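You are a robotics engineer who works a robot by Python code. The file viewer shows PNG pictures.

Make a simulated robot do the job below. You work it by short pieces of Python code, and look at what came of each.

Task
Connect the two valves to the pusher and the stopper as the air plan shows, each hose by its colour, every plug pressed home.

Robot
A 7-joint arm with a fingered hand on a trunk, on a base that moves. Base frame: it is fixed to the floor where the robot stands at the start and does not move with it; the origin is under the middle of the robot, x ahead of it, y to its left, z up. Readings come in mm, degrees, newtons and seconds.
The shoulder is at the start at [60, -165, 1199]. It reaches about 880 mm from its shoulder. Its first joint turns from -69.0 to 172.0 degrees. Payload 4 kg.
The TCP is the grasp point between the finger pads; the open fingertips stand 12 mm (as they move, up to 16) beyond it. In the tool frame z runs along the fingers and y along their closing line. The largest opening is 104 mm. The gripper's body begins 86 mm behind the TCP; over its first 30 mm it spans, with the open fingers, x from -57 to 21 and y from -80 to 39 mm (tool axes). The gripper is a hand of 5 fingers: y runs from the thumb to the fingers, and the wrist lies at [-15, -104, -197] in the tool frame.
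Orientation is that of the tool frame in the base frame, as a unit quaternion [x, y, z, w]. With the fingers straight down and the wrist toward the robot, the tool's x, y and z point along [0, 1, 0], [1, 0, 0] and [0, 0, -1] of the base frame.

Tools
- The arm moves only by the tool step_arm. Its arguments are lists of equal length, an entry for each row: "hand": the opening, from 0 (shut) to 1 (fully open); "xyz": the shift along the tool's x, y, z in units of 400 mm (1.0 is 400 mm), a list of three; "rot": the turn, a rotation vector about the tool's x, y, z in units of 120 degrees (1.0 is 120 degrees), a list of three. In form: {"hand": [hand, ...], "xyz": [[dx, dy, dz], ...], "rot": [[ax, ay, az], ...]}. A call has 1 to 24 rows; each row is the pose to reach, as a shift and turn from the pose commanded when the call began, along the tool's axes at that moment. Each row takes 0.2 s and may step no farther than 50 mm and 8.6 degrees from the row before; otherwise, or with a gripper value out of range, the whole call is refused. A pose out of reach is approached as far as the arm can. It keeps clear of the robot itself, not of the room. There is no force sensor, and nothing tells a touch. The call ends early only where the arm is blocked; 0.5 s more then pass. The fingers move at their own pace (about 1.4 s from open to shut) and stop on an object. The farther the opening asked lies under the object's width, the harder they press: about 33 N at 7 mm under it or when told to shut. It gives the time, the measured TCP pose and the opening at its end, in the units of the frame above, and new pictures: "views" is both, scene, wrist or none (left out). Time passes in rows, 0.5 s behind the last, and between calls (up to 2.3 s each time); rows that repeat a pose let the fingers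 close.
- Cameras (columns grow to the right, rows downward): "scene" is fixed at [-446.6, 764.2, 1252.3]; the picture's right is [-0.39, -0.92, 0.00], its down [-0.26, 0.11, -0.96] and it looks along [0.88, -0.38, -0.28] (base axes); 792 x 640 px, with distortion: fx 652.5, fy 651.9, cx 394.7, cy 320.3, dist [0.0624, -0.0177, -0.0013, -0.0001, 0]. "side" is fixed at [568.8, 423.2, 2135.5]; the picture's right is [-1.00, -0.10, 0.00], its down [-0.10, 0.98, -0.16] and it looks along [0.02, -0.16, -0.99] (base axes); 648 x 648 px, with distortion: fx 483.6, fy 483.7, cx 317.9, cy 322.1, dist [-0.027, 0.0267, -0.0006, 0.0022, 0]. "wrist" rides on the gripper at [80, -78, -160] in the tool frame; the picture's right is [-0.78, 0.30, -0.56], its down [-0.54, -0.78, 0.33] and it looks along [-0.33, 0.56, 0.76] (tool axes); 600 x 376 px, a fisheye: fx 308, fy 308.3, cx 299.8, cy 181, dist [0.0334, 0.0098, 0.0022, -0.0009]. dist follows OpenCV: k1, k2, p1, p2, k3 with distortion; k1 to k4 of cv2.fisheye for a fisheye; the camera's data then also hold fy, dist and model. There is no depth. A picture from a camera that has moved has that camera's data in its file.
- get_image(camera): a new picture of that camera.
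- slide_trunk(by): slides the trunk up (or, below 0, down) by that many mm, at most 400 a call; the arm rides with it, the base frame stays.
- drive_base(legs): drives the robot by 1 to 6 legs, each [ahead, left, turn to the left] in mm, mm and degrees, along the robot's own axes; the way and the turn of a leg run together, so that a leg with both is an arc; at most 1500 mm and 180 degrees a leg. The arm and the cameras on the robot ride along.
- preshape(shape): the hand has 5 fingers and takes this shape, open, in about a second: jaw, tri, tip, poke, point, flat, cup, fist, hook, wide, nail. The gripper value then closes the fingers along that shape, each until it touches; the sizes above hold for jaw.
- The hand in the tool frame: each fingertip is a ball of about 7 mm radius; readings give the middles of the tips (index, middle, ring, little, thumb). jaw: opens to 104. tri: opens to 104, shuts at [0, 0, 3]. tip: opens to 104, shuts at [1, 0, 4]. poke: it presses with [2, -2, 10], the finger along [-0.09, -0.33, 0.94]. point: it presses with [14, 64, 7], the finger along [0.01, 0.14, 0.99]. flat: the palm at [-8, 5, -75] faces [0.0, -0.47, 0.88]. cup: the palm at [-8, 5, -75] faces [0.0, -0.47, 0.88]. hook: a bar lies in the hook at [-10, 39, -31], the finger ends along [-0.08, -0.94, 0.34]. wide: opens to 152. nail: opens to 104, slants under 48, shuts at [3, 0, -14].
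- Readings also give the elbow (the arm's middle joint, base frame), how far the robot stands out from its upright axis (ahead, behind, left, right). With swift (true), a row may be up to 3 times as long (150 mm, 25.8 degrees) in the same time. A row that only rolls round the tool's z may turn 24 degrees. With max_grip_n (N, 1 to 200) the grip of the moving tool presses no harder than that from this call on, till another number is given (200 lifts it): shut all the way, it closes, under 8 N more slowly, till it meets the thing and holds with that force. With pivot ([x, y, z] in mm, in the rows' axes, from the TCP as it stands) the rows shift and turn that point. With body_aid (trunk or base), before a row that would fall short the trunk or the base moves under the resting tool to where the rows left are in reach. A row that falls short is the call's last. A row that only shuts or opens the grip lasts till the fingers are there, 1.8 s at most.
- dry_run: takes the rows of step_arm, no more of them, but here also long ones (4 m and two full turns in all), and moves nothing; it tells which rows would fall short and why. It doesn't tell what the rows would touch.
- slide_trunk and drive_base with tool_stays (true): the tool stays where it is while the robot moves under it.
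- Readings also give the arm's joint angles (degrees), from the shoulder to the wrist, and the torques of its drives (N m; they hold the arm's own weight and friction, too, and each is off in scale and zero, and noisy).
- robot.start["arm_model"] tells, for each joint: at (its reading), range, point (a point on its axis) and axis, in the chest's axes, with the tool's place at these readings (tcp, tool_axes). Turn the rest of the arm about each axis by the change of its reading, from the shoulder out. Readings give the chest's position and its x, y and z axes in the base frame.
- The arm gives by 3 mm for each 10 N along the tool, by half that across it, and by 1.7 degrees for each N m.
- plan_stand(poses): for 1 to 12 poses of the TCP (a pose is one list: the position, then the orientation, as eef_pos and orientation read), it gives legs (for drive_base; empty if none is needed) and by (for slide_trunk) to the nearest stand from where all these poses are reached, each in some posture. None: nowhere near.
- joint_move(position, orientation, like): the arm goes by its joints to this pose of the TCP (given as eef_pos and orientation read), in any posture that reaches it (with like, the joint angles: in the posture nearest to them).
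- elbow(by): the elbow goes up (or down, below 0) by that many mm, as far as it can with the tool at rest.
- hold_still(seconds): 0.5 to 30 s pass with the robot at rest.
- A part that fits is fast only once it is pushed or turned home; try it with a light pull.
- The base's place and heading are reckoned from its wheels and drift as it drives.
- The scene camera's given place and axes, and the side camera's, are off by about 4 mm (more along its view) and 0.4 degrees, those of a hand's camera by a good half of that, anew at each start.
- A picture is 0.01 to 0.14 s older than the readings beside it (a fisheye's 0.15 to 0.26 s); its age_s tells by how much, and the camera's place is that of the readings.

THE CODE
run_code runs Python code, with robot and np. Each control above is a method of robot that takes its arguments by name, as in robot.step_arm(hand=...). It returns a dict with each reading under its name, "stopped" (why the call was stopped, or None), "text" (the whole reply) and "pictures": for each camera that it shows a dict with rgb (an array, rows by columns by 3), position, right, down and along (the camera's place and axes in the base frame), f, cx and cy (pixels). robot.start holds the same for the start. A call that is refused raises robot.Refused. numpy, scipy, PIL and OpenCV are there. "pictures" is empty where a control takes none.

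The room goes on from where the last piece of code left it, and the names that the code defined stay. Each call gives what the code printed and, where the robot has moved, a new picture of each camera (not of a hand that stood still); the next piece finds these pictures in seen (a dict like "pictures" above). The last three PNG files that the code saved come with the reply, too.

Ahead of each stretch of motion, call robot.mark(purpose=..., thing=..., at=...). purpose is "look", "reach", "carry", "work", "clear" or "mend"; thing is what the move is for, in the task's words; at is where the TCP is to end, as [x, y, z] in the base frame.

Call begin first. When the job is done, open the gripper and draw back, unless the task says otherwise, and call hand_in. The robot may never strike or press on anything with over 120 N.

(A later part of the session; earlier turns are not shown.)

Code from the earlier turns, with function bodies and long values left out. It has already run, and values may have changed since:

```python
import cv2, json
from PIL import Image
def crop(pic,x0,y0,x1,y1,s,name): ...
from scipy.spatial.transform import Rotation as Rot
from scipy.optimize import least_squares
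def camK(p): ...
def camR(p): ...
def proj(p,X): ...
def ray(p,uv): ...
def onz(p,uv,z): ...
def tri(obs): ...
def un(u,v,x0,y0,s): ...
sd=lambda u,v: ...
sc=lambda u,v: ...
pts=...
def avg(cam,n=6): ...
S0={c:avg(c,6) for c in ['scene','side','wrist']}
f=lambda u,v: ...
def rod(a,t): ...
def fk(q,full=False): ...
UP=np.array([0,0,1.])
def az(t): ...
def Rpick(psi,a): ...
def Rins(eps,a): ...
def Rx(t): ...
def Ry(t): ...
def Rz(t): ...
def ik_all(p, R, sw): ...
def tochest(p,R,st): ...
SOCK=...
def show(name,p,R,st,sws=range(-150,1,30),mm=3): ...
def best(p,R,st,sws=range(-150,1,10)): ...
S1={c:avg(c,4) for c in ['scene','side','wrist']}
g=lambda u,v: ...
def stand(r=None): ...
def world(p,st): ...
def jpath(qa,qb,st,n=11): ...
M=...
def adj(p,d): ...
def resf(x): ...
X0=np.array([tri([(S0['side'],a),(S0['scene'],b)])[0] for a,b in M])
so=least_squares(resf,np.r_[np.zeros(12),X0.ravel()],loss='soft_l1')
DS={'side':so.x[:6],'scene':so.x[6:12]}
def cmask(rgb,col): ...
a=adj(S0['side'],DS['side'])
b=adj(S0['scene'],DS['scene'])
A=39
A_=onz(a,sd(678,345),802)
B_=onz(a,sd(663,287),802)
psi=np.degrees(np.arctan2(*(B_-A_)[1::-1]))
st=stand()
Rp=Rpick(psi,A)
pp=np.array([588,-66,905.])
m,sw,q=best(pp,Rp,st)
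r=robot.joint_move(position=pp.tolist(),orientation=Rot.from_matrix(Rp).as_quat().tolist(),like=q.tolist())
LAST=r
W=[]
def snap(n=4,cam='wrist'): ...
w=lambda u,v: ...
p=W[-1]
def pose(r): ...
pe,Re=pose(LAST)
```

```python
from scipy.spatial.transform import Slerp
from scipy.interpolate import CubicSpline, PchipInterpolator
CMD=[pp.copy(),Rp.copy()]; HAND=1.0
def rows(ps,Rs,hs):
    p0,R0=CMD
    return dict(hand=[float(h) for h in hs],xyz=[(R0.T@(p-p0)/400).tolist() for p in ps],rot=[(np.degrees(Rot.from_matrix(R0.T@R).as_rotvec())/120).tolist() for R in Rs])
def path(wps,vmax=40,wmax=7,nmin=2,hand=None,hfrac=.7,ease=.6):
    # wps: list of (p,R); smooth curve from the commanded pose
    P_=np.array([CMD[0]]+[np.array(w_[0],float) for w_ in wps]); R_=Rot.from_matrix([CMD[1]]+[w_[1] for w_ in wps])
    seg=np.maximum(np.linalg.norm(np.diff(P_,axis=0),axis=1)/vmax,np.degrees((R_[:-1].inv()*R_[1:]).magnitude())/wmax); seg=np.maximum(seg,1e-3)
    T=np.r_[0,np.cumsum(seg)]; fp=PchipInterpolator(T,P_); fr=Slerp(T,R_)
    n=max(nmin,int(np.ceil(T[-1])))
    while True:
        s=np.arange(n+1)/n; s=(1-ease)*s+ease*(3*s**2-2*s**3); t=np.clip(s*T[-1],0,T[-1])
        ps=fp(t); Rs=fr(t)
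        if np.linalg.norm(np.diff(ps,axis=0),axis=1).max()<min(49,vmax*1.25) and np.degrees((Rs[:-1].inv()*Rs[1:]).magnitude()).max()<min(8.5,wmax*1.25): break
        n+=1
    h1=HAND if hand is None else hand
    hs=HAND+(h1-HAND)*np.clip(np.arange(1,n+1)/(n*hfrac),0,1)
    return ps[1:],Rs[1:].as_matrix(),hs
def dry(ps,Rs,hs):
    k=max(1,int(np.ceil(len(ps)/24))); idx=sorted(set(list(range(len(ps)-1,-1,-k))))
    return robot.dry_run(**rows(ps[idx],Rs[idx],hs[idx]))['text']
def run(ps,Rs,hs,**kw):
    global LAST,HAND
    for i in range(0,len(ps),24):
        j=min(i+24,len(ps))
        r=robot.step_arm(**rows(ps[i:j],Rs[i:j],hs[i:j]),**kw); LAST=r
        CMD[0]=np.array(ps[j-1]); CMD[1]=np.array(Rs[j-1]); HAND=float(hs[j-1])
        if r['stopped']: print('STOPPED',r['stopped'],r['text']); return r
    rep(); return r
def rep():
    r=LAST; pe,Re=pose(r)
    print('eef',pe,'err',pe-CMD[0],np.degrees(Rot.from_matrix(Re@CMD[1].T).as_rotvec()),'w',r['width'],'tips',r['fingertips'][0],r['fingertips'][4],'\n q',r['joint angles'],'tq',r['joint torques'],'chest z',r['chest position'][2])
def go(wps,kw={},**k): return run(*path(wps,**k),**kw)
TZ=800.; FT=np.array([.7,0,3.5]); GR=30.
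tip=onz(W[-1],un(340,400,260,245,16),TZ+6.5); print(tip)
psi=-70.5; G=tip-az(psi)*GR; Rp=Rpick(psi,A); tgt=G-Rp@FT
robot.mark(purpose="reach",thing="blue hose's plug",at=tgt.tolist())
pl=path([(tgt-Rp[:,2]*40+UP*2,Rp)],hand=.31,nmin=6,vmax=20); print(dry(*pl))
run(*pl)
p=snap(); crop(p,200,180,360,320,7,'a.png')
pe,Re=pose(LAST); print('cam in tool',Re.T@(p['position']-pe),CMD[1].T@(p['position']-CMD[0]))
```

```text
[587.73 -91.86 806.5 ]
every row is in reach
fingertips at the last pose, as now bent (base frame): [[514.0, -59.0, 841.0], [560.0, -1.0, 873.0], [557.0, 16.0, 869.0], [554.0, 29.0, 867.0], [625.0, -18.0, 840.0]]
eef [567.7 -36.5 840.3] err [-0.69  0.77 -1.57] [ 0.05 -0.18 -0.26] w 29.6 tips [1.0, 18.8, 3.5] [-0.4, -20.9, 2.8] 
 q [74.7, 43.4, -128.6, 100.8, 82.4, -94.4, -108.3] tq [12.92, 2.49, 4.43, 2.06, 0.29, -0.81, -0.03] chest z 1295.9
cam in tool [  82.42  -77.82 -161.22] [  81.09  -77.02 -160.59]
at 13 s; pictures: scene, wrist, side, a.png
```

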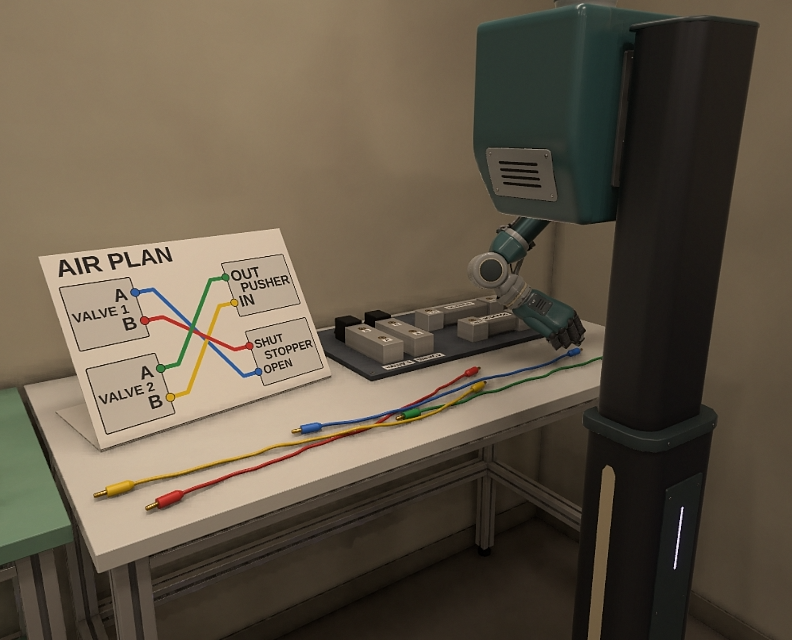

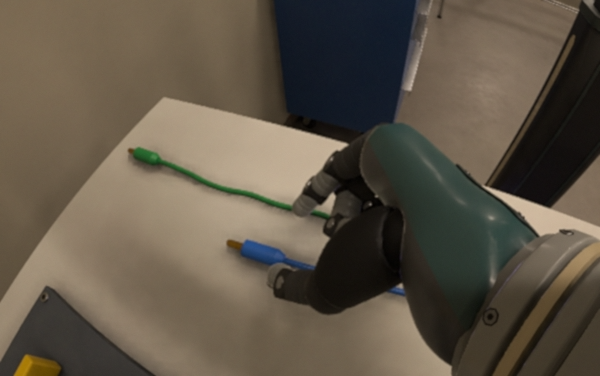

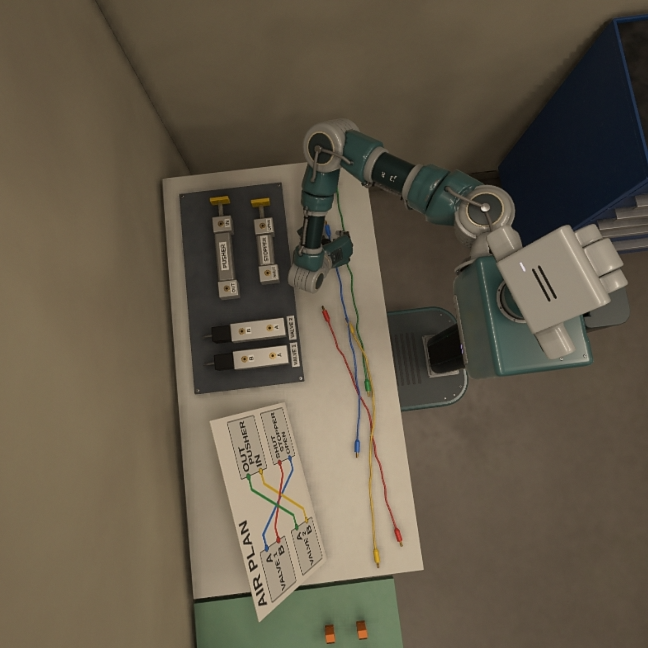

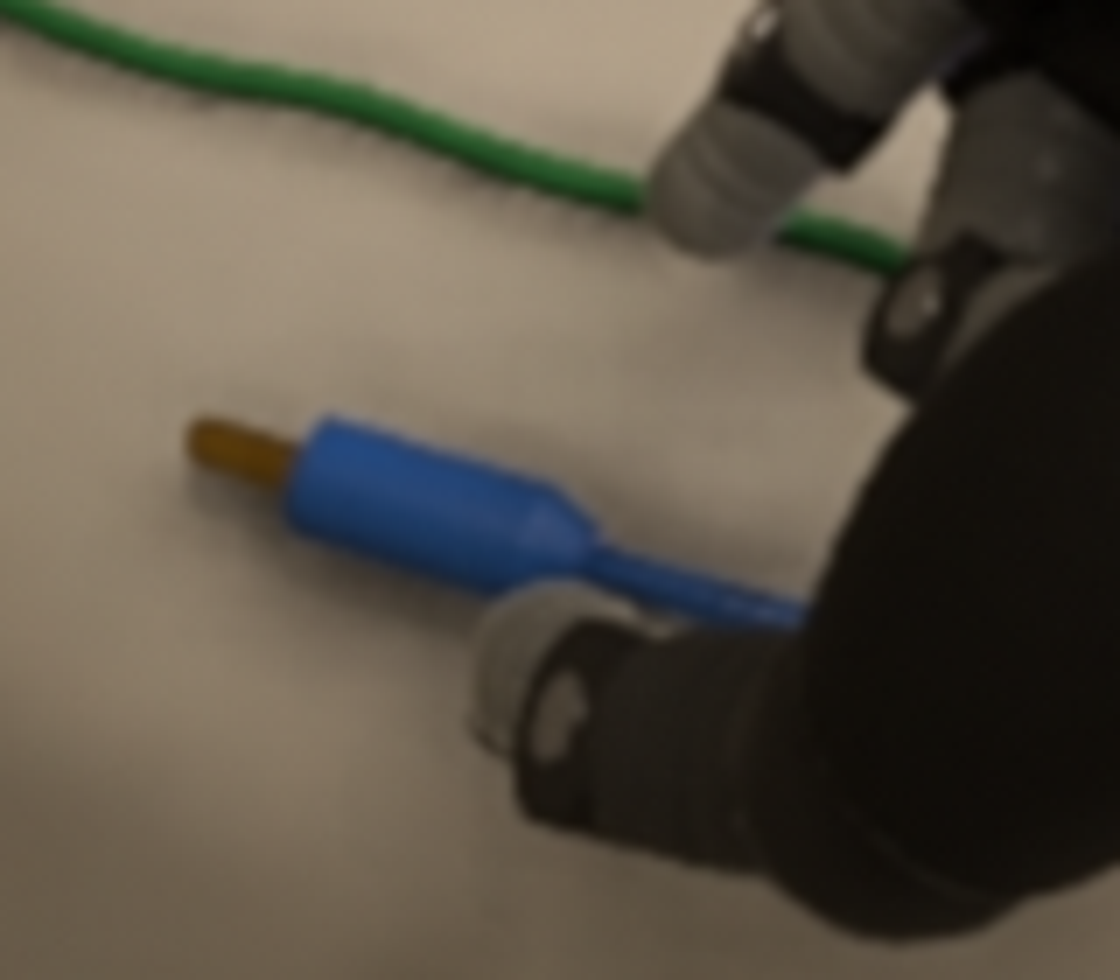

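```python
from scipy.ndimage import map_coordinates, gaussian_filter
DIM=dict(ln=15.,rn=2.75,lb=26.,rb=6.5,lc=8.,rc=3.2)
def sil(p,tip,d,D=None,smax=99,smin=0,nose=True):
    # silhouette samples (3D points, 3D outward directions, tag); d points from hose to nose
    D=D or DIM; C=p['position']; out=[]
    def frame(c):
        v=C-c; L=np.linalg.norm(v); v=v/L; n=np.cross(d,v); n/=np.linalg.norm(n); m=np.cross(n,d); return n,m,v,L
    sec=[(np.linspace(2.5,D['ln']-3,6),lambda s:D['rn'],'n')] if nose else []
    sec+=[(np.linspace(D['ln']+1.5,D['ln']+D['lb']-1.5,13),lambda s:D['rb'],'b'),(np.linspace(D['ln']+D['lb']+2.5,D['ln']+D['lb']+D['lc']-1.5,3),lambda s:D['rb']+(D['rc']-D['rb'])*(s-D['ln']-D['lb'])/D['lc'],'c')]
    for ss,rf,tag in sec:
        for s in ss:
            if s>smax or s<smin: continue
            c=tip-d*s; n,m,v,L=frame(c)
            for sg in (1,-1): out.append((c+sg*n*rf(s),sg*n,tag))
    n,m,v,L=frame(tip); front=(v@d)>0; sm=-1 if front else 1
    if nose and smin<=0:
        for t in (-.5,0,.5):
            rad=np.sin(t)*n+np.cos(t)*m*sm; out.append((tip+rad*D['rn']*.6,d,'t'))
    c=tip-d*D['ln']
    for t in ((-1.05,-.8,.8,1.05) if front else (-1.05,-.8,-.4,0,.4,.8,1.05)):
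        rad=np.sin(t)*n+np.cos(t)*m*sm; out.append((c+rad*D['rb'],d,'f'))
    return out
def edges(p,S_,rng=2.5):
    X=np.array([s[0] for s in S_]); N=np.array([s[1] for s in S_]); uv=proj(p,X); nn=proj(p,X+N*.5)-uv; nn/=np.linalg.norm(nn,axis=1)[:,None]
    im=p['rgb'].astype(float); ts=np.arange(-rng,rng+.01,.1); E=[];Wt=[]
    for u,n in zip(uv,nn):
        tg=np.array([-n[1],n[0]]); pr=0
        for o in (-.6,0,.6):
            xy=u+ts[:,None]*n+o*tg; pr=pr+np.stack([map_coordinates(im[max(0,int(u[1])-10):int(u[1])+11,max(0,int(u[0])-10):int(u[0])+11,c],[xy[:,1]-max(0,int(u[1])-10),xy[:,0]-max(0,int(u[0])-10)],order=3,mode='nearest') for c in range(3)],1)/3
        g_=np.linalg.norm(np.gradient(gaussian_filter(pr,(3,0),mode='nearest'),axis=0),axis=1)*10
        k=np.argmax(g_); w_=np.clip(g_-g_[k]*.75,0,None)*(np.abs(ts-ts[k])<1.5); t=(w_*ts).sum()/w_.sum()
        E.append(u+t*n); Wt.append(min(1,g_[k]/20)*(0 if (k<4 or k>len(ts)-5) else 1))
    return np.array(E),nn,np.array(Wt)
def overlay(p,marks,name,box=None,s=10):
    allp=np.vstack([m for m,c in marks])
    if box is None: box=(int(allp[:,0].min())-14,int(allp[:,1].min())-14,int(allp[:,0].max())+15,int(allp[:,1].max())+15)
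    x0,y0,x1,y1=box; im=np.array(Image.fromarray(p['rgb']).crop(box).resize(((x1-x0)*s,(y1-y0)*s),Image.BICUBIC))
    im=(255*(im/255.)**.75).astype(np.uint8).copy()
    for m,c in marks:
        for u,v in m: cv2.circle(im,(int(round((u-x0+.5)*s-.5)),int(round((v-y0+.5)*s-.5))),2,c,-1)
    Image.fromarray(im).save(name); return box
def fitplug(p,fun,x0,prior=None,name='a.png',it=4,rng=2.5,s=10,**sk):
    x=np.array(x0,float)
    for i in range(it):
        S_=sil(p,*fun(x),**sk); E,nn,Wt=edges(p,S_,rng if i<2 else min(rng,1.8))
        def rs(x):
            X=np.array([s_[0] for s_ in sil(p,*fun(x),**sk)])
            r_=((proj(p,X)-E)*nn).sum(1)*Wt/.3 if len(X)==len(E) else np.full(len(E),9.)
            return np.r_[r_,prior(x)] if prior else r_
        so=least_squares(rs,x,loss='cauchy',diff_step=None); x=so.x
    X=np.array([s_[0] for s_ in sil(p,*fun(x),**sk)])
    if name: overlay(p,[(proj(p,X),(255,255,255)),(E[Wt>.2],(255,0,255))],name,s=s)
    print('fit rms px',(np.sqrt(np.mean(so.fun[:len(E)]**2))*.3).round(2),'n',(Wt>.2).sum(),'/',len(E)); return x
p=W[-1]
for nm,a_,b_ in [('corner',w(465,297),(164.5,97.5)),('screw',w(262,738),(45.5,296.5)),('green',un(190,285,165,165,16),(128.5,151)),('btip',un(340,400,260,245,16),un(188,435,200,180,7))]:
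    print(nm,*tri([(W[-2],a_),(W[-1],b_)]))
tip0=onz(p,un(188,435,200,180,7),806.5)
x=fitplug(p,lambda x:(np.array([x[0],x[1],806.5]),az(x[2]),dict(ln=x[3],rn=x[4],lb=x[5],rb=x[6],lc=8,rc=3.2)),[tip0[0],tip0[1],-70.5,15,2.75,26,6.5],s=14); print(x)
crop(p,20,275,70,320,14,'b.png'); crop(W[-2],90,300,140,345,14,'c.png')
```

```text
corner [ 489.29 -322.44  786.45] [array([-0.3,  0.4]), array([ 0.3, -0.4])]
screw [ 737.27 -189.11  805.9 ] [array([-0.2,  0.7]), array([ 0.2, -0.7])]
green [ 578.29 -269.16  795.38] [array([-0.6,  0.9]), array([ 0.6, -1. ])]
btip [587.54 -93.31 801.14] [array([-0.5,  0.9]), array([ 0.6, -1.1])]
fit rms px 0.25 n 54 / 54
[589.28 -89.63 -72.    15.04   2.85  25.03   6.74]
at 13 s; pictures: a.png, b.png, c.png
```

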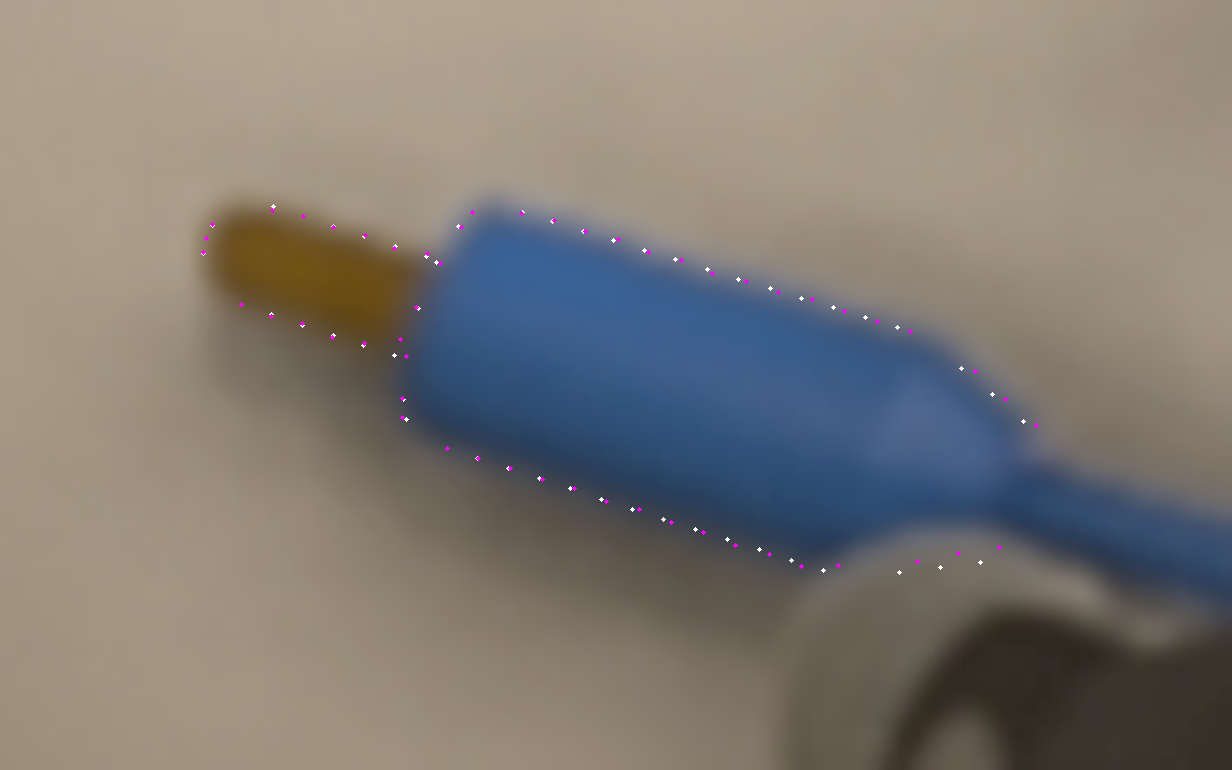

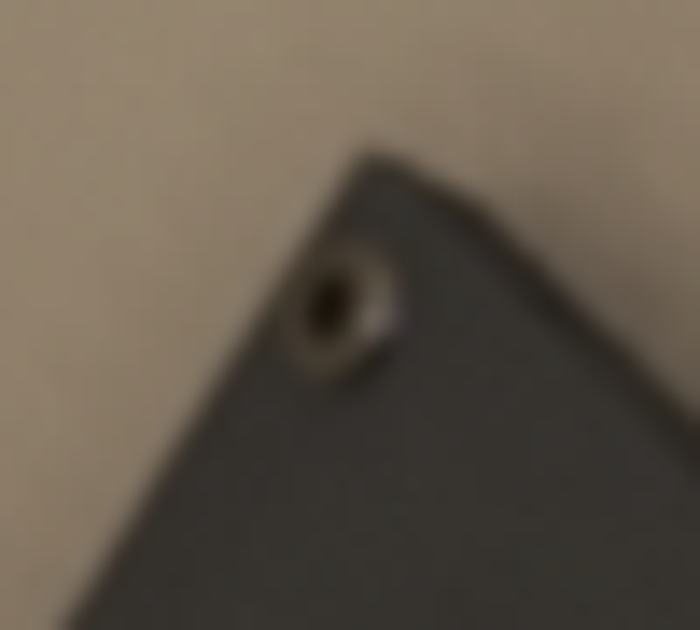

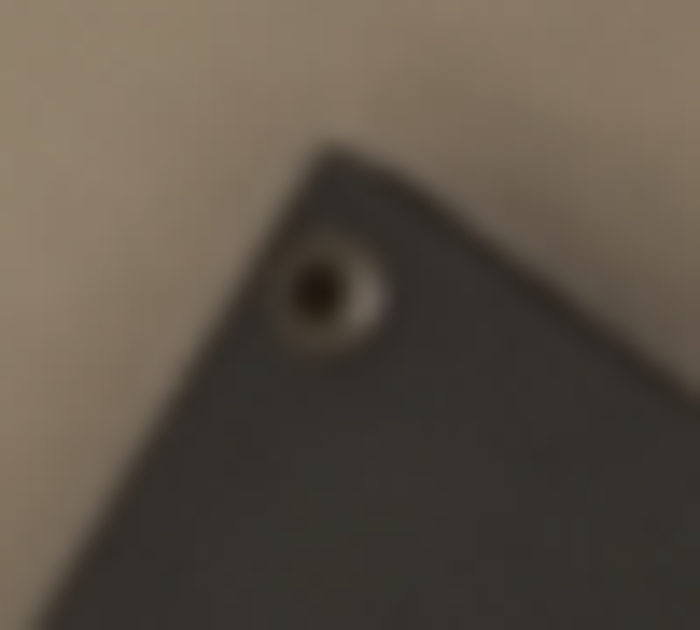

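```python
def dark(p,uv,r=2.2,it=4):
    g_=p['rgb'].astype(float).mean(2); u,v=uv
    for i in range(it):
        xs=np.arange(-r,r+.01,.2); X,Y=np.meshgrid(xs,xs); x0,y0=max(0,int(u)-12),max(0,int(v)-12)
        I=map_coordinates(g_[y0:y0+25,x0:x0+25],[Y+v-y0,X+u-x0],order=3,mode='nearest'); m=(X**2+Y**2<=r*r)
        th=I[m].min()+.5*(np.percentile(I[m],85)-I[m].min()); w_=np.clip(th-I,0,None)*m
        u+= (w_*X).sum()/w_.sum(); v+=(w_*Y).sum()/w_.sum()
    return np.array([u,v])
OBS=[]  # (camera id, landmark, uv, sigma)
for k in SOCK:
    OBS.append(('side',k,dark(S0['side'],sd(*pts[k][0]),1.8),.2)); OBS.append(('scene',k,np.array(sc(*pts[k][1])),.5))
for k in ['bscrewFL','bscrewFR','redR','blueR','greenR','greenL']:
    OBS.append(('side',k,np.array(sd(*pts[k][0])),.4)); OBS.append(('scene',k,np.array(sc(*pts[k][1])),.5))
for k,a_,b_ in [('tFR',(363.5,156),(696,353)),('tFL',(423.5,570),(97,556)),('yelL',(377,555),(120,488)),('redL',(398,535),(169,499)),('blueL',(357.5,446),(310,427.5)),('cardTR',(211,420),(280,228)),('cardTL',(260,620),(39,256))]:
    OBS.append(('side',k,np.array(a_,float),.6)); OBS.append(('scene',k,np.array(b_,float),.6))
OBS+=[('side','btip',np.array(un(265,215,315,212,25)),.4),(0,'btip',np.array(un(337,398,260,245,16)),.3),(1,'btip',proj(W[1],[x[0],x[1],806.5])[0],.3)]
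OBS+=[(0,'bscrewFR',dark(W[0],un(320,292,90,300,14)),.2),(1,'bscrewFR',dark(W[1],un(328,305,20,275,14)),.2)]
OBS+=[(0,'tFR',np.array(w(465,296)),.5),(1,'tFR',np.array((164.5,97.)),.5)]
OBS+=[(0,'greenR',np.array(un(490,397,165,165,16)),.5)]
c3=lambda u,v:un(u,v,0,0,3.3)
for k,uv in [('V1A',(831,248)),('V1B',(853,186)),('V2A',(920,293)),('V2B',(934,231)),('OUT',(1058,270)),('SHUT',(1073,385)),('bscrewFL',(714,300)),('redR',(882,487)),('greenL',(582,475)),('blueL',(390,320)),('blueR',(1133,642))]:
    OBS.append(('w0',k,np.array(c3(*uv)),.6))
crop(W[1],115,135,175,180,14,'a.png'); crop(W[1],145,80,190,120,14,'b.png')
def hadj(p,he,dn=np.zeros(6)):
    # he: hand-eye correction in camera axes; dn: pose noise of this picture (about the TCP)
    R=camR(p); q=dict(p); pos=p['position']+R.T@he[:3]; R2=Rot.from_rotvec(np.radians(he[3:])).as_matrix().T@R
    piv=p['position']+R.T@np.array([-4,35,191.]); Rn=Rot.from_rotvec(np.radians(dn[3:])).as_matrix()
    q['position']=piv+Rn@(pos-piv)+dn[:3]; q['right'],q['down'],q['along']=R2@Rn.T; return q
def planar(p,o):
    Rb=Rz(np.radians(o[2])); q=dict(p); c=np.array([200,223,0.]); q['position']=c+Rb@(p['position']-c)+[o[0],o[1],0]; q['right'],q['down'],q['along']=camR(p)@Rb.T; return q
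LM={}; XB=None
def cams(z):
    C={'side':planar(adj(S0['side'],z[0:6]),z[12:15]),'scene':planar(adj(S0['scene'],z[6:12]),z[12:15]),'w0':planar(hadj(S0['wrist'],z[15:21],z[21:27]),z[12:15])}
    for j,i in enumerate(WI): C[i]=hadj(W[i],z[15:21],z[27+6*j:33+6*j])
    return C
EXTRA=[]
def bundle(verbose=True):
    global WI,CAMS,HE,ZB
    WI=sorted({o[0] for o in OBS if isinstance(o[0],int)}); names=sorted({o[1] for o in OBS}); nz=27+6*len(WI)
    C=cams(np.zeros(nz))
    X0=np.array([LM[k] if k in LM else tri([(C[o[0]],o[2]) for o in OBS if o[1]==k])[0] for k in names])
    sig=np.r_[[2.5,2.5,5,.25,.25,.25,5,3,3,.25,.25,.25,8,8,.4,1.5,1.5,2.5,.15,.15,.15],np.tile([.7,.7,.7,.12,.12,.12],1+len(WI))]
    G_={c:[o for o in OBS if o[0]==c] for c in C}; G_={c:(np.array([names.index(o[1]) for o in g_]),np.array([o[2] for o in g_]),np.array([o[3] for o in g_])[:,None]) for c,g_ in G_.items() if g_}
    def rs(v):
        C=cams(v[:nz]); X=v[nz:].reshape(-1,3); L=dict(zip(names,X)); o=[((proj(C[c],X[i])-uv)/s).ravel() for c,(i,uv,s) in G_.items()]
        zs=np.array([L[k][2] for k in SOCK]); zp=np.array([L[k][2] for k in ['redR','blueR','greenR','greenL','yelL','redL','blueL','btip']])
        o+=[v[:nz]/sig,(zs-zs.mean())/.2,(zp-zp.mean())/.7,[(L['tFR'][2]+6.6-zp.mean())/.5,(L['tFL'][2]+6.6-zp.mean())/.5]]
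        for e in EXTRA: o.append(np.atleast_1d(e(L,C,v)))
        return np.concatenate(o)
    so=least_squares(rs,np.r_[np.zeros(nz),X0.ravel()],loss='soft_l1',f_scale=2); v=so.x; ZB=v[:nz]
    sd_=np.sqrt(np.diag(np.linalg.inv(so.jac.T@so.jac)))
    CAMS=cams(v[:nz]); HE=v[15:21]; LM.update(dict(zip(names,v[nz:].reshape(-1,3))))
    if verbose:
        print('fixed',v[:15],'\nHE',HE,sd_[15:21]); print('noise',v[21:nz].reshape(-1,6))
        for k,s_ in zip(names,sd_[nz:].reshape(-1,3)): print(k,LM[k],s_)
    for o in OBS:
        e=proj(CAMS[o[0]],LM[o[1]])[0]-o[2]
        if np.linalg.norm(e)>3*o[3]: print('outlier',o[0],o[1],e)
bundle()
```

```text
fixed [-1.75  0.33 -1.7  -0.    0.06 -0.15  0.57  1.23  1.21  0.03  0.31  0.34 -5.11  2.37 -0.15] 
HE [0.82 0.3  1.28 0.05 0.13 0.07] [1.43 1.4  2.21 0.13 0.13 0.13]
noise [[ 0.08 -0.07  0.21  0.03 -0.07 -0.04]
 [ 0.55  0.8  -0.78  0.09 -0.03 -0.01]
 [-0.5  -0.83  0.46 -0.06  0.06  0.01]]
IN [877.81 -38.24 850.27] [2.08 2.64 3.08]
OPEN [760.67 -43.2  850.23] [1.98 2.37 3.08]
OUT [838.21 143.79 850.23] [2.44 2.49 3.08]
SHUT [731.98  90.39 850.24] [2.24 2.27 3.08]
V1A [693.32 315.49 850.21] [3.   2.4  3.08]
V1B [766.93 330.92 850.21] [3.06 2.51 3.08]
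V2A [709.34 241.54 850.22] [2.72 2.33 3.08]
V2B [782.91 257.23 850.22] [2.78 2.45 3.08]
blueL [446.71 532.69 806.04] [4.13 2.9  2.93]
blueR [579.26 -63.15 805.88] [2.11 2.3  2.93]
bscrewFL [614.5  366.77 811.18] [3.33 2.51 3.2 ]
bscrewFR [ 733.55 -183.3   813.3 ] [1.93 2.51 3.21]
btip [587.33 -90.07 805.86] [1.7  1.84 2.93]
cardTL [ 639.35  877.83 1063.22] [5.66 3.7  2.79]
cardTR [ 789.57  486.13 1063.14] [3.98 2.98 2.97]
greenL [432.09 368.17 806.25] [3.42 2.64 2.9 ]
greenR [ 572.09 -228.46  806.08] [1.84 2.4  2.9 ]
redL [321.97 747.64 805.97] [5.17 3.57 2.92]
redR [561.83 185.66 805.89] [2.68 2.31 2.93]
tFL [247.49 827.84 799.17] [5.6  3.91 2.91]
tFR [ 494.76 -304.28  799.27] [2.04 2.61 2.86]
yelL [373.18 802.17 806.07] [5.38 3.61 2.93]
at 13 s; pictures: a.png, b.png
```

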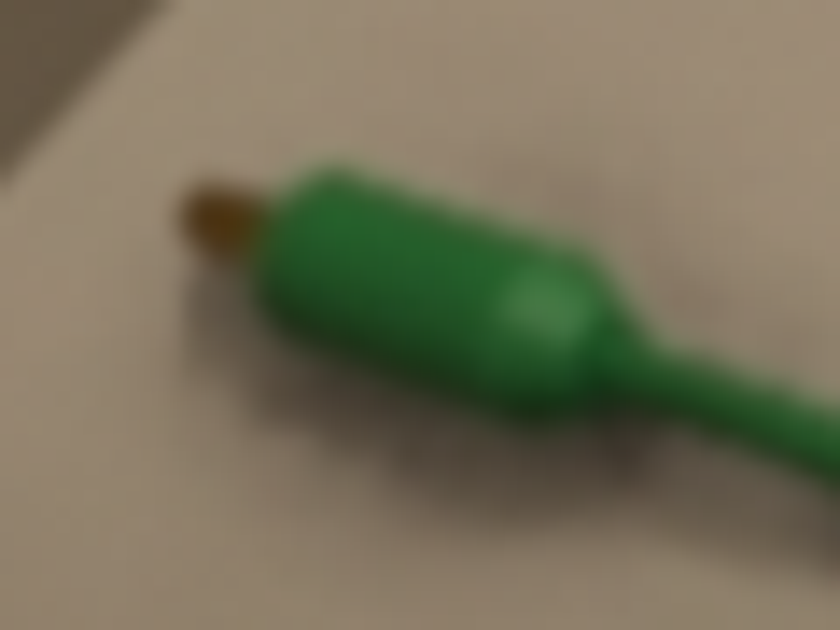

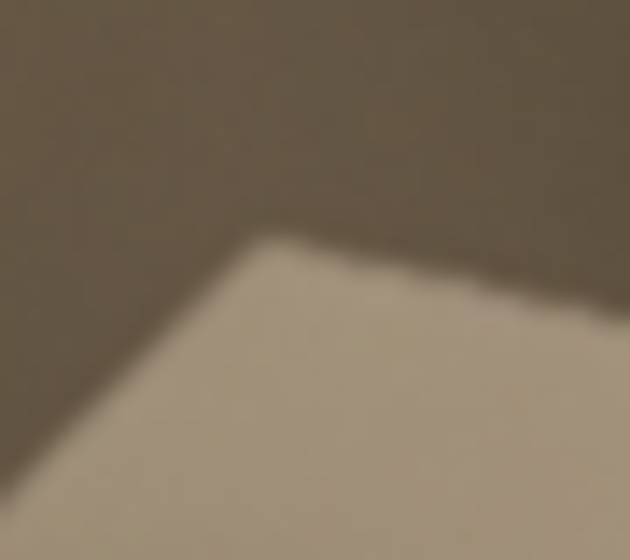

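```python
def circ(p,X,r,n=24):
    v=X-p['position']; v/=np.linalg.norm(v); n1=np.cross(v,UP); n1/=np.linalg.norm(n1); n2=np.cross(v,n1)
    return proj(p,[X+r*(np.cos(t)*n1+np.sin(t)*n2) for t in np.linspace(0,2*np.pi,n,endpoint=False)])
def fixed(cam,p=None,n=4):
    p=p or avg(cam,n); q=dict(CAMS[cam]); q['rgb']=p['rgb']; return q
sN=fixed('scene',n=8); pe,Re=pose(LAST); pm=(pe+CMD[0])/2
ft=np.array(LAST['fingertips']); print(ft)
overlay(sN,[(circ(sN,pm+CMD[1]@ft[0],7),(255,0,0)),(circ(sN,pm+CMD[1]@ft[4],7),(0,255,0)),(proj(sN,LM['blueR']),(255,255,0))],'a.png',box=(545,320,600,365),s=18)
def camtool(p,he=None):
    q=dict(p); q['position']=CAMT0.copy(); q['right'],q['down'],q['along']=RCT0
    return hadj(q,HE if he is None else he)
ws=[(S0['wrist'],robot.start),(W[0],W[0]['rd']),(W[1],W[1]['rd'])]
CAMT0=np.array([80,-78,-160.]); RCT0=Rot.from_matrix([camR(p_)@pose(r_)[1] for p_,r_ in ws]).mean().as_matrix(); print(RCT0.round(4).tolist())
for p_,r_ in ws: print(np.degrees(Rot.from_matrix(camR(p_)@pose(r_)[1]@RCT0.T).as_rotvec()))
q=camtool(W[1],np.zeros(6))
overlay(q,[(circ(q,ft[0],7),(255,0,0)),(circ(q,ft[4],7),(0,255,0))],'b.png',box=(250,180,340,310),s=8)
s1=fixed('scene',S1['scene']); p1=np.array([189,249.5,1231.1]); R1=pose(robot.start)[1]
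s1=adj(S1['scene'],ZB[6:12])
overlay(s1,[(circ(s1,p1+R1@np.array([1,58.5,3.]),7),(255,0,0)),(circ(s1,p1+R1@np.array([0,-59.3,2.4]),7),(0,255,0))],'c.png',box=(545,125,650,165),s=12)
```

```text
[[  1.   18.8   3.5]
 [ -9.   -4.1 -48.3]
 [-24.7  -7.4 -55.6]
 [-36.   -8.3 -62. ]
 [ -0.4 -20.9   2.8]]
[[-0.7762, 0.2959, -0.5567], [-0.5346, -0.7771, 0.3323], [-0.3343, 0.5555, 0.7614]]
[-0.13 -0.03 -0.06]
[ 0.02  0.02 -0.01]
[0.11 0.   0.07]
at 13 s; pictures: a.png, b.png, c.png
```

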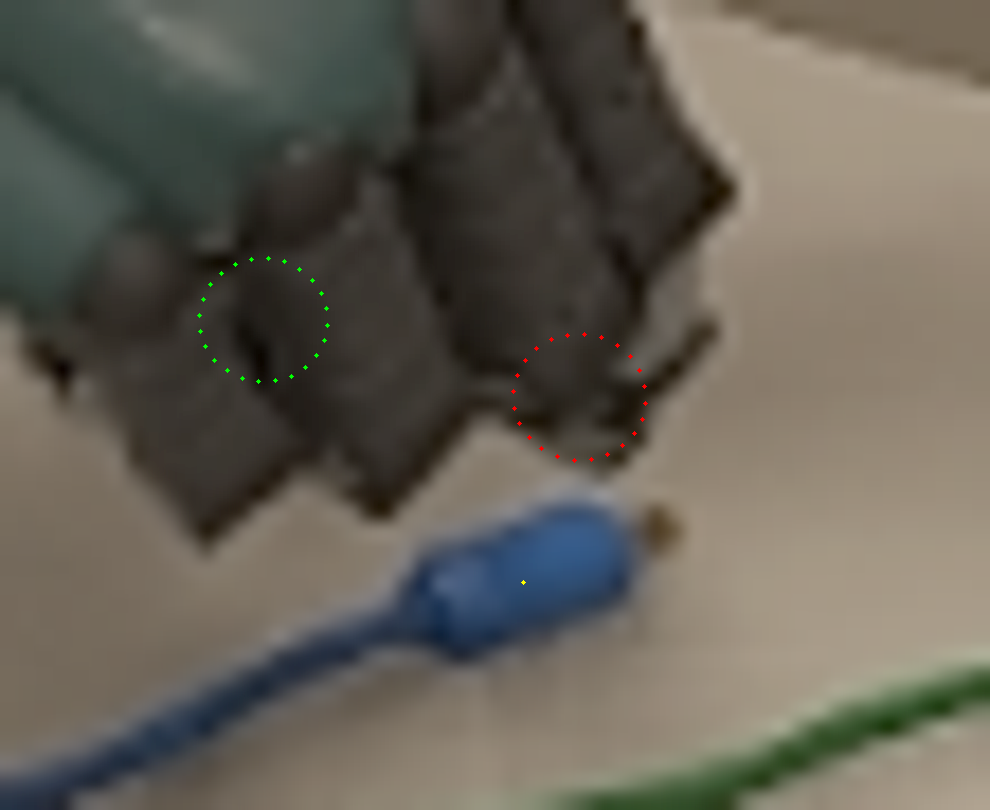

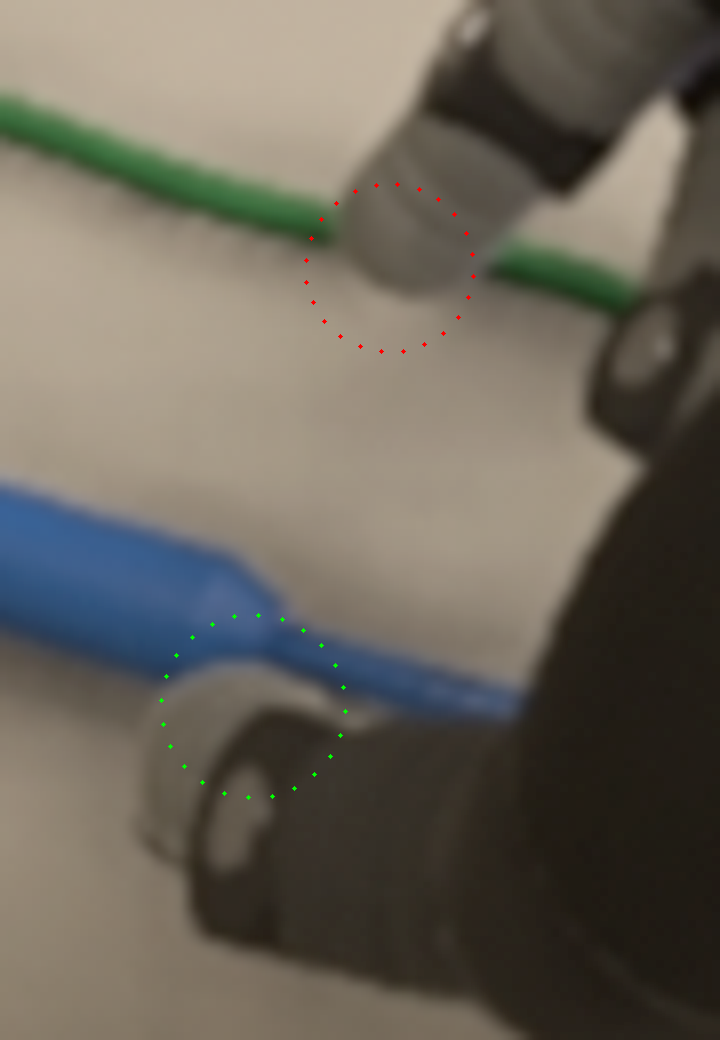

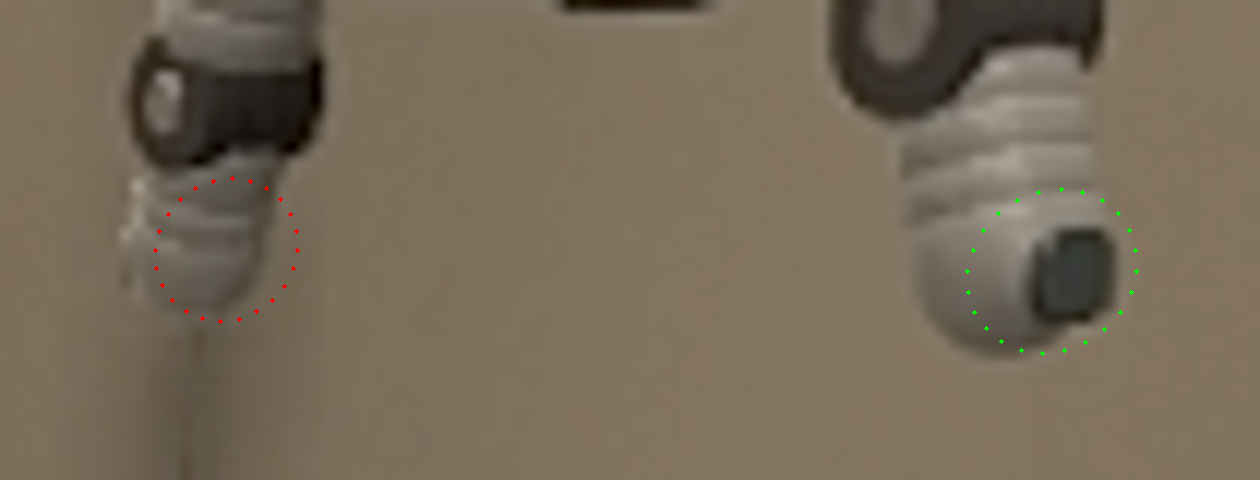

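```python
DIM=dict(ln=15.,rn=2.8,lb=25.5,rb=6.7,lc=8.,rc=3.2)
TZ=799.3
x=fitplug(CAMS[1],lambda x:(np.array([x[0],x[1],TZ+6.6]),az(x[2])),[LM['btip'][0],LM['btip'][1],-72],name=None); print(x)
psi=x[2]; tip=np.array([x[0],x[1],TZ+7.2]); FT=np.array([.5,-.5,3.2]); GR=30.
G=tip-az(psi)*GR; Rp=Rpick(psi,A); tgt=G-Rp@FT; print(tgt)
run(*path([(tgt-Rp[:,2]*8+UP*4,Rp),(tgt,Rp)],hand=.27,nmin=5,vmax=12))
p=snap(); crop(p,220,180,340,300,8,'a.png'); sN=fixed('scene'); crop(sN,540,315,610,375,14,'b.png')
print('cam in cmd',CMD[1].T@(p['position']-CMD[0]))
```

```text
fit rms px 0.26 n 54 / 54
[587.42 -89.92 -71.95]
[576.91 -59.27 808.67]
eef [577.1 -58.1 812.9] err [0.19 1.17 4.23] [ 0.07 -0.24  0.24] w 28.1 tips [0.7, 22.4, 3.9] [0.7, -22.0, 3.1] 
 q [70.3, 43.7, -127.4, 93.7, 80.1, -91.9, -112.8] tq [11.16, 2.99, 3.45, 1.07, 0.08, -0.02, -0.26] chest z 1297.2
cam in cmd [  82.77  -78.45 -161.15]
at 14 s; pictures: scene, wrist, side, a.png, b.png
```

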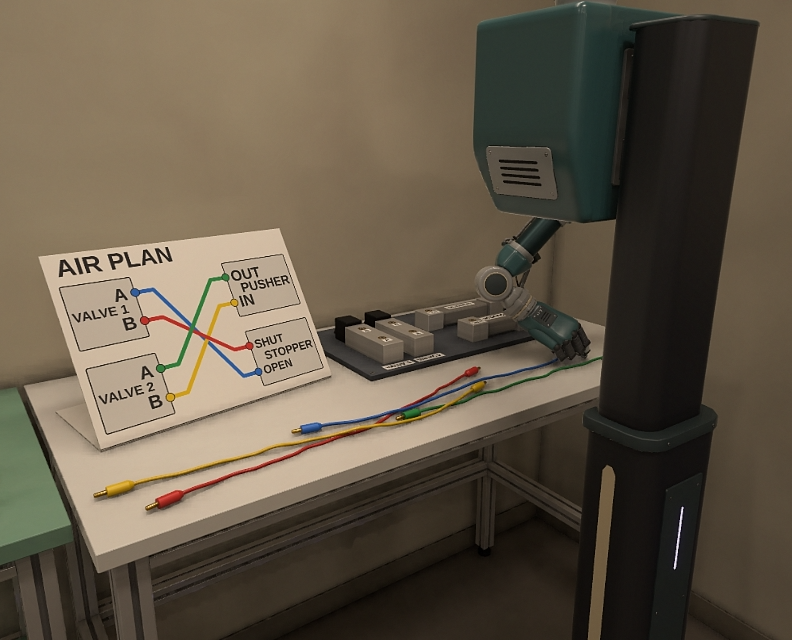

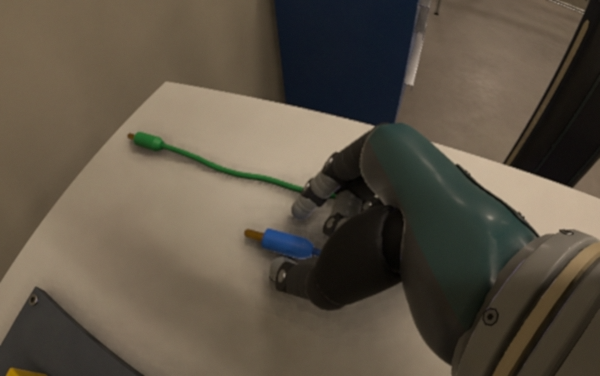

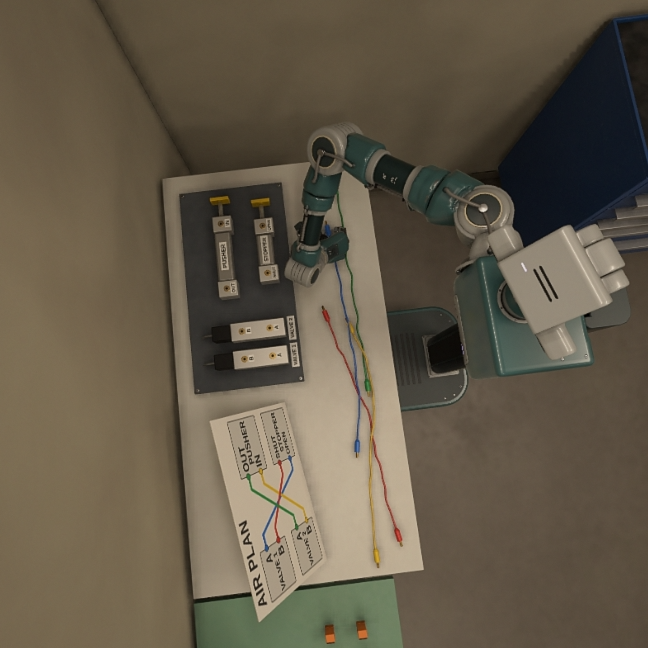

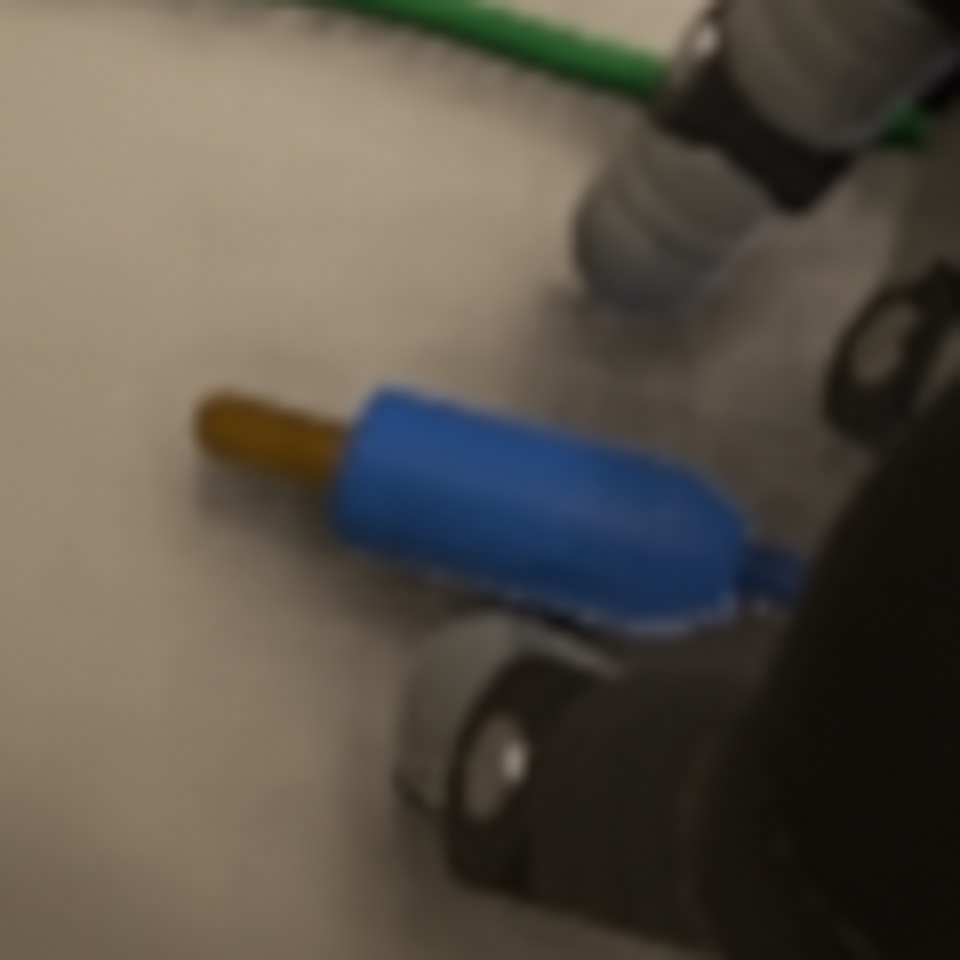

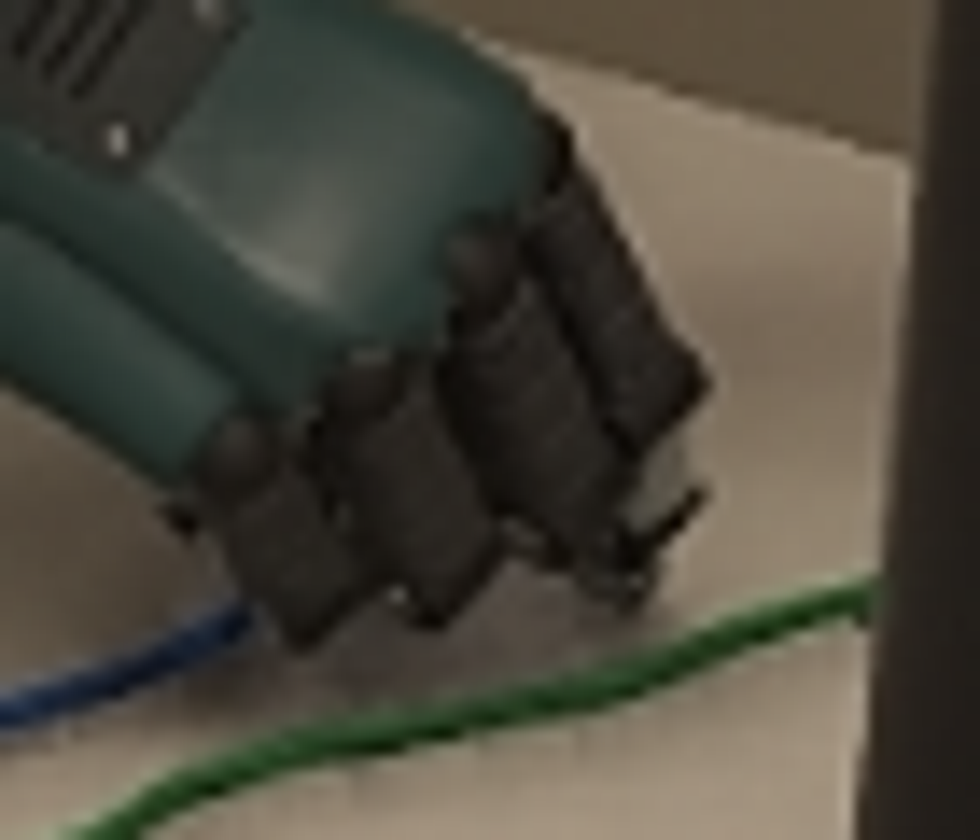

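```python
TZ=802.2
p=hadj(W[-1],HE)
x=fitplug(p,lambda x:(np.array([x[0],x[1],TZ+6.6]),az(x[2])),[*onz(p,un(197,420,220,180,8),TZ+6.6)[:2],-72],name='a.png'); print(x)
pe,Re=pose(LAST); tipw=np.array([x[0],x[1],TZ+6.6]); print('grasp pt in tool',Re.T@(tipw-az(x[2])*30-pe))
x1=fitplug(CAMS[1],lambda x:(np.array([x[0],x[1],TZ+6.6]),az(x[2])),[588,-89,-72],name=None); print(x1)
def jac_t(q,pt_tool,F,st):
    p_,R_,ps,axs=fk(q,True); X=p_+R_@np.array(pt_tool); Fc=Rz(np.radians(st[2])).T@np.array(F,float)
    return np.array([axs[i]@np.cross(X-ps[i],Fc) for i in range(7)])/1000
for nm,pt in [('index',[0,22,9]),('thumb',[0,-22,9]),('little',[-46,15,-38])]: print(nm,-jac_t(LAST['joint angles'],pt,[0,0,10],stand()))
print(np.array(LAST['joint torques'])-W[1]['rd']['joint torques'])
```

```text
fit rms px 0.3 n 54 / 54
[591.83 -89.5  -73.1 ]
grasp pt in tool [ 0.86 -4.84  6.  ]
fit rms px 0.28 n 54 / 54
[587.91 -88.47 -72.29]
index [-2.28 -0.65 -0.26 -0.24 -0.26  1.86 -0.21]
thumb [-2.72 -0.63 -0.6  -0.08 -0.01  1.57 -0.44]
little [-2.28 -0.43 -0.71 -0.68 -0.44  1.33  0.14]
[-1.76  0.5  -0.98 -0.99 -0.21  0.79 -0.23]
at 14 s; pictures: a.png
```

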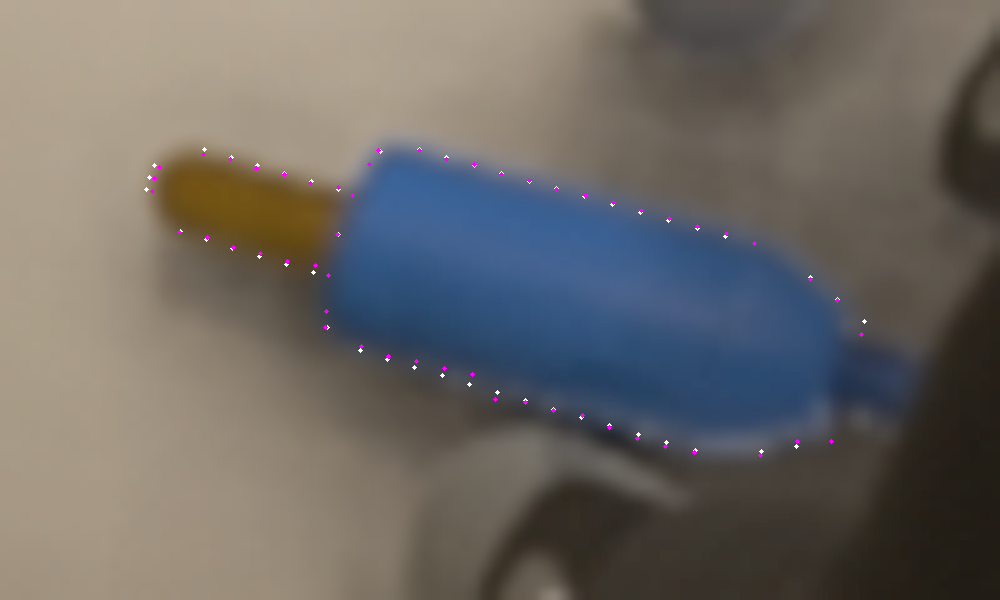

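```python
p=hadj(W[-1],HE)
for k in ['bscrewFR','tFR','greenR']: print(k,proj(p,LM[k]))
print(dark(p,(34,300)))
overlay(p,[(proj(p,[LM[k] for k in ['bscrewFR','tFR','greenR']]),(255,0,0))],'a.png',box=(0,60,200,330),s=4)
d_=np.abs(W[-1]['rgb'].astype(int)-W[1]['rgb']).astype(np.uint8); crop(d_*2,0,0,600,376,2,'b.png')
print(W[-1]['position'],W[1]['position'],np.degrees(Rot.from_matrix(camR(W[-1]).T@RCT0@CMD[1].T).as_rotvec()))
crop(seen['side'],300,200,380,330,8,'c.png')
```

```text
bscrewFR [[ 33.05 296.94]]
tFR [[169.01  78.03]]
greenR [[150.11 137.62]]
[ 32.04 298.95]
[640.    0.3 986. ] [ 628.3   24.3 1017.7] [ 0.05 -0.13  0.28]
at 14 s; pictures: a.png, b.png, c.png
```

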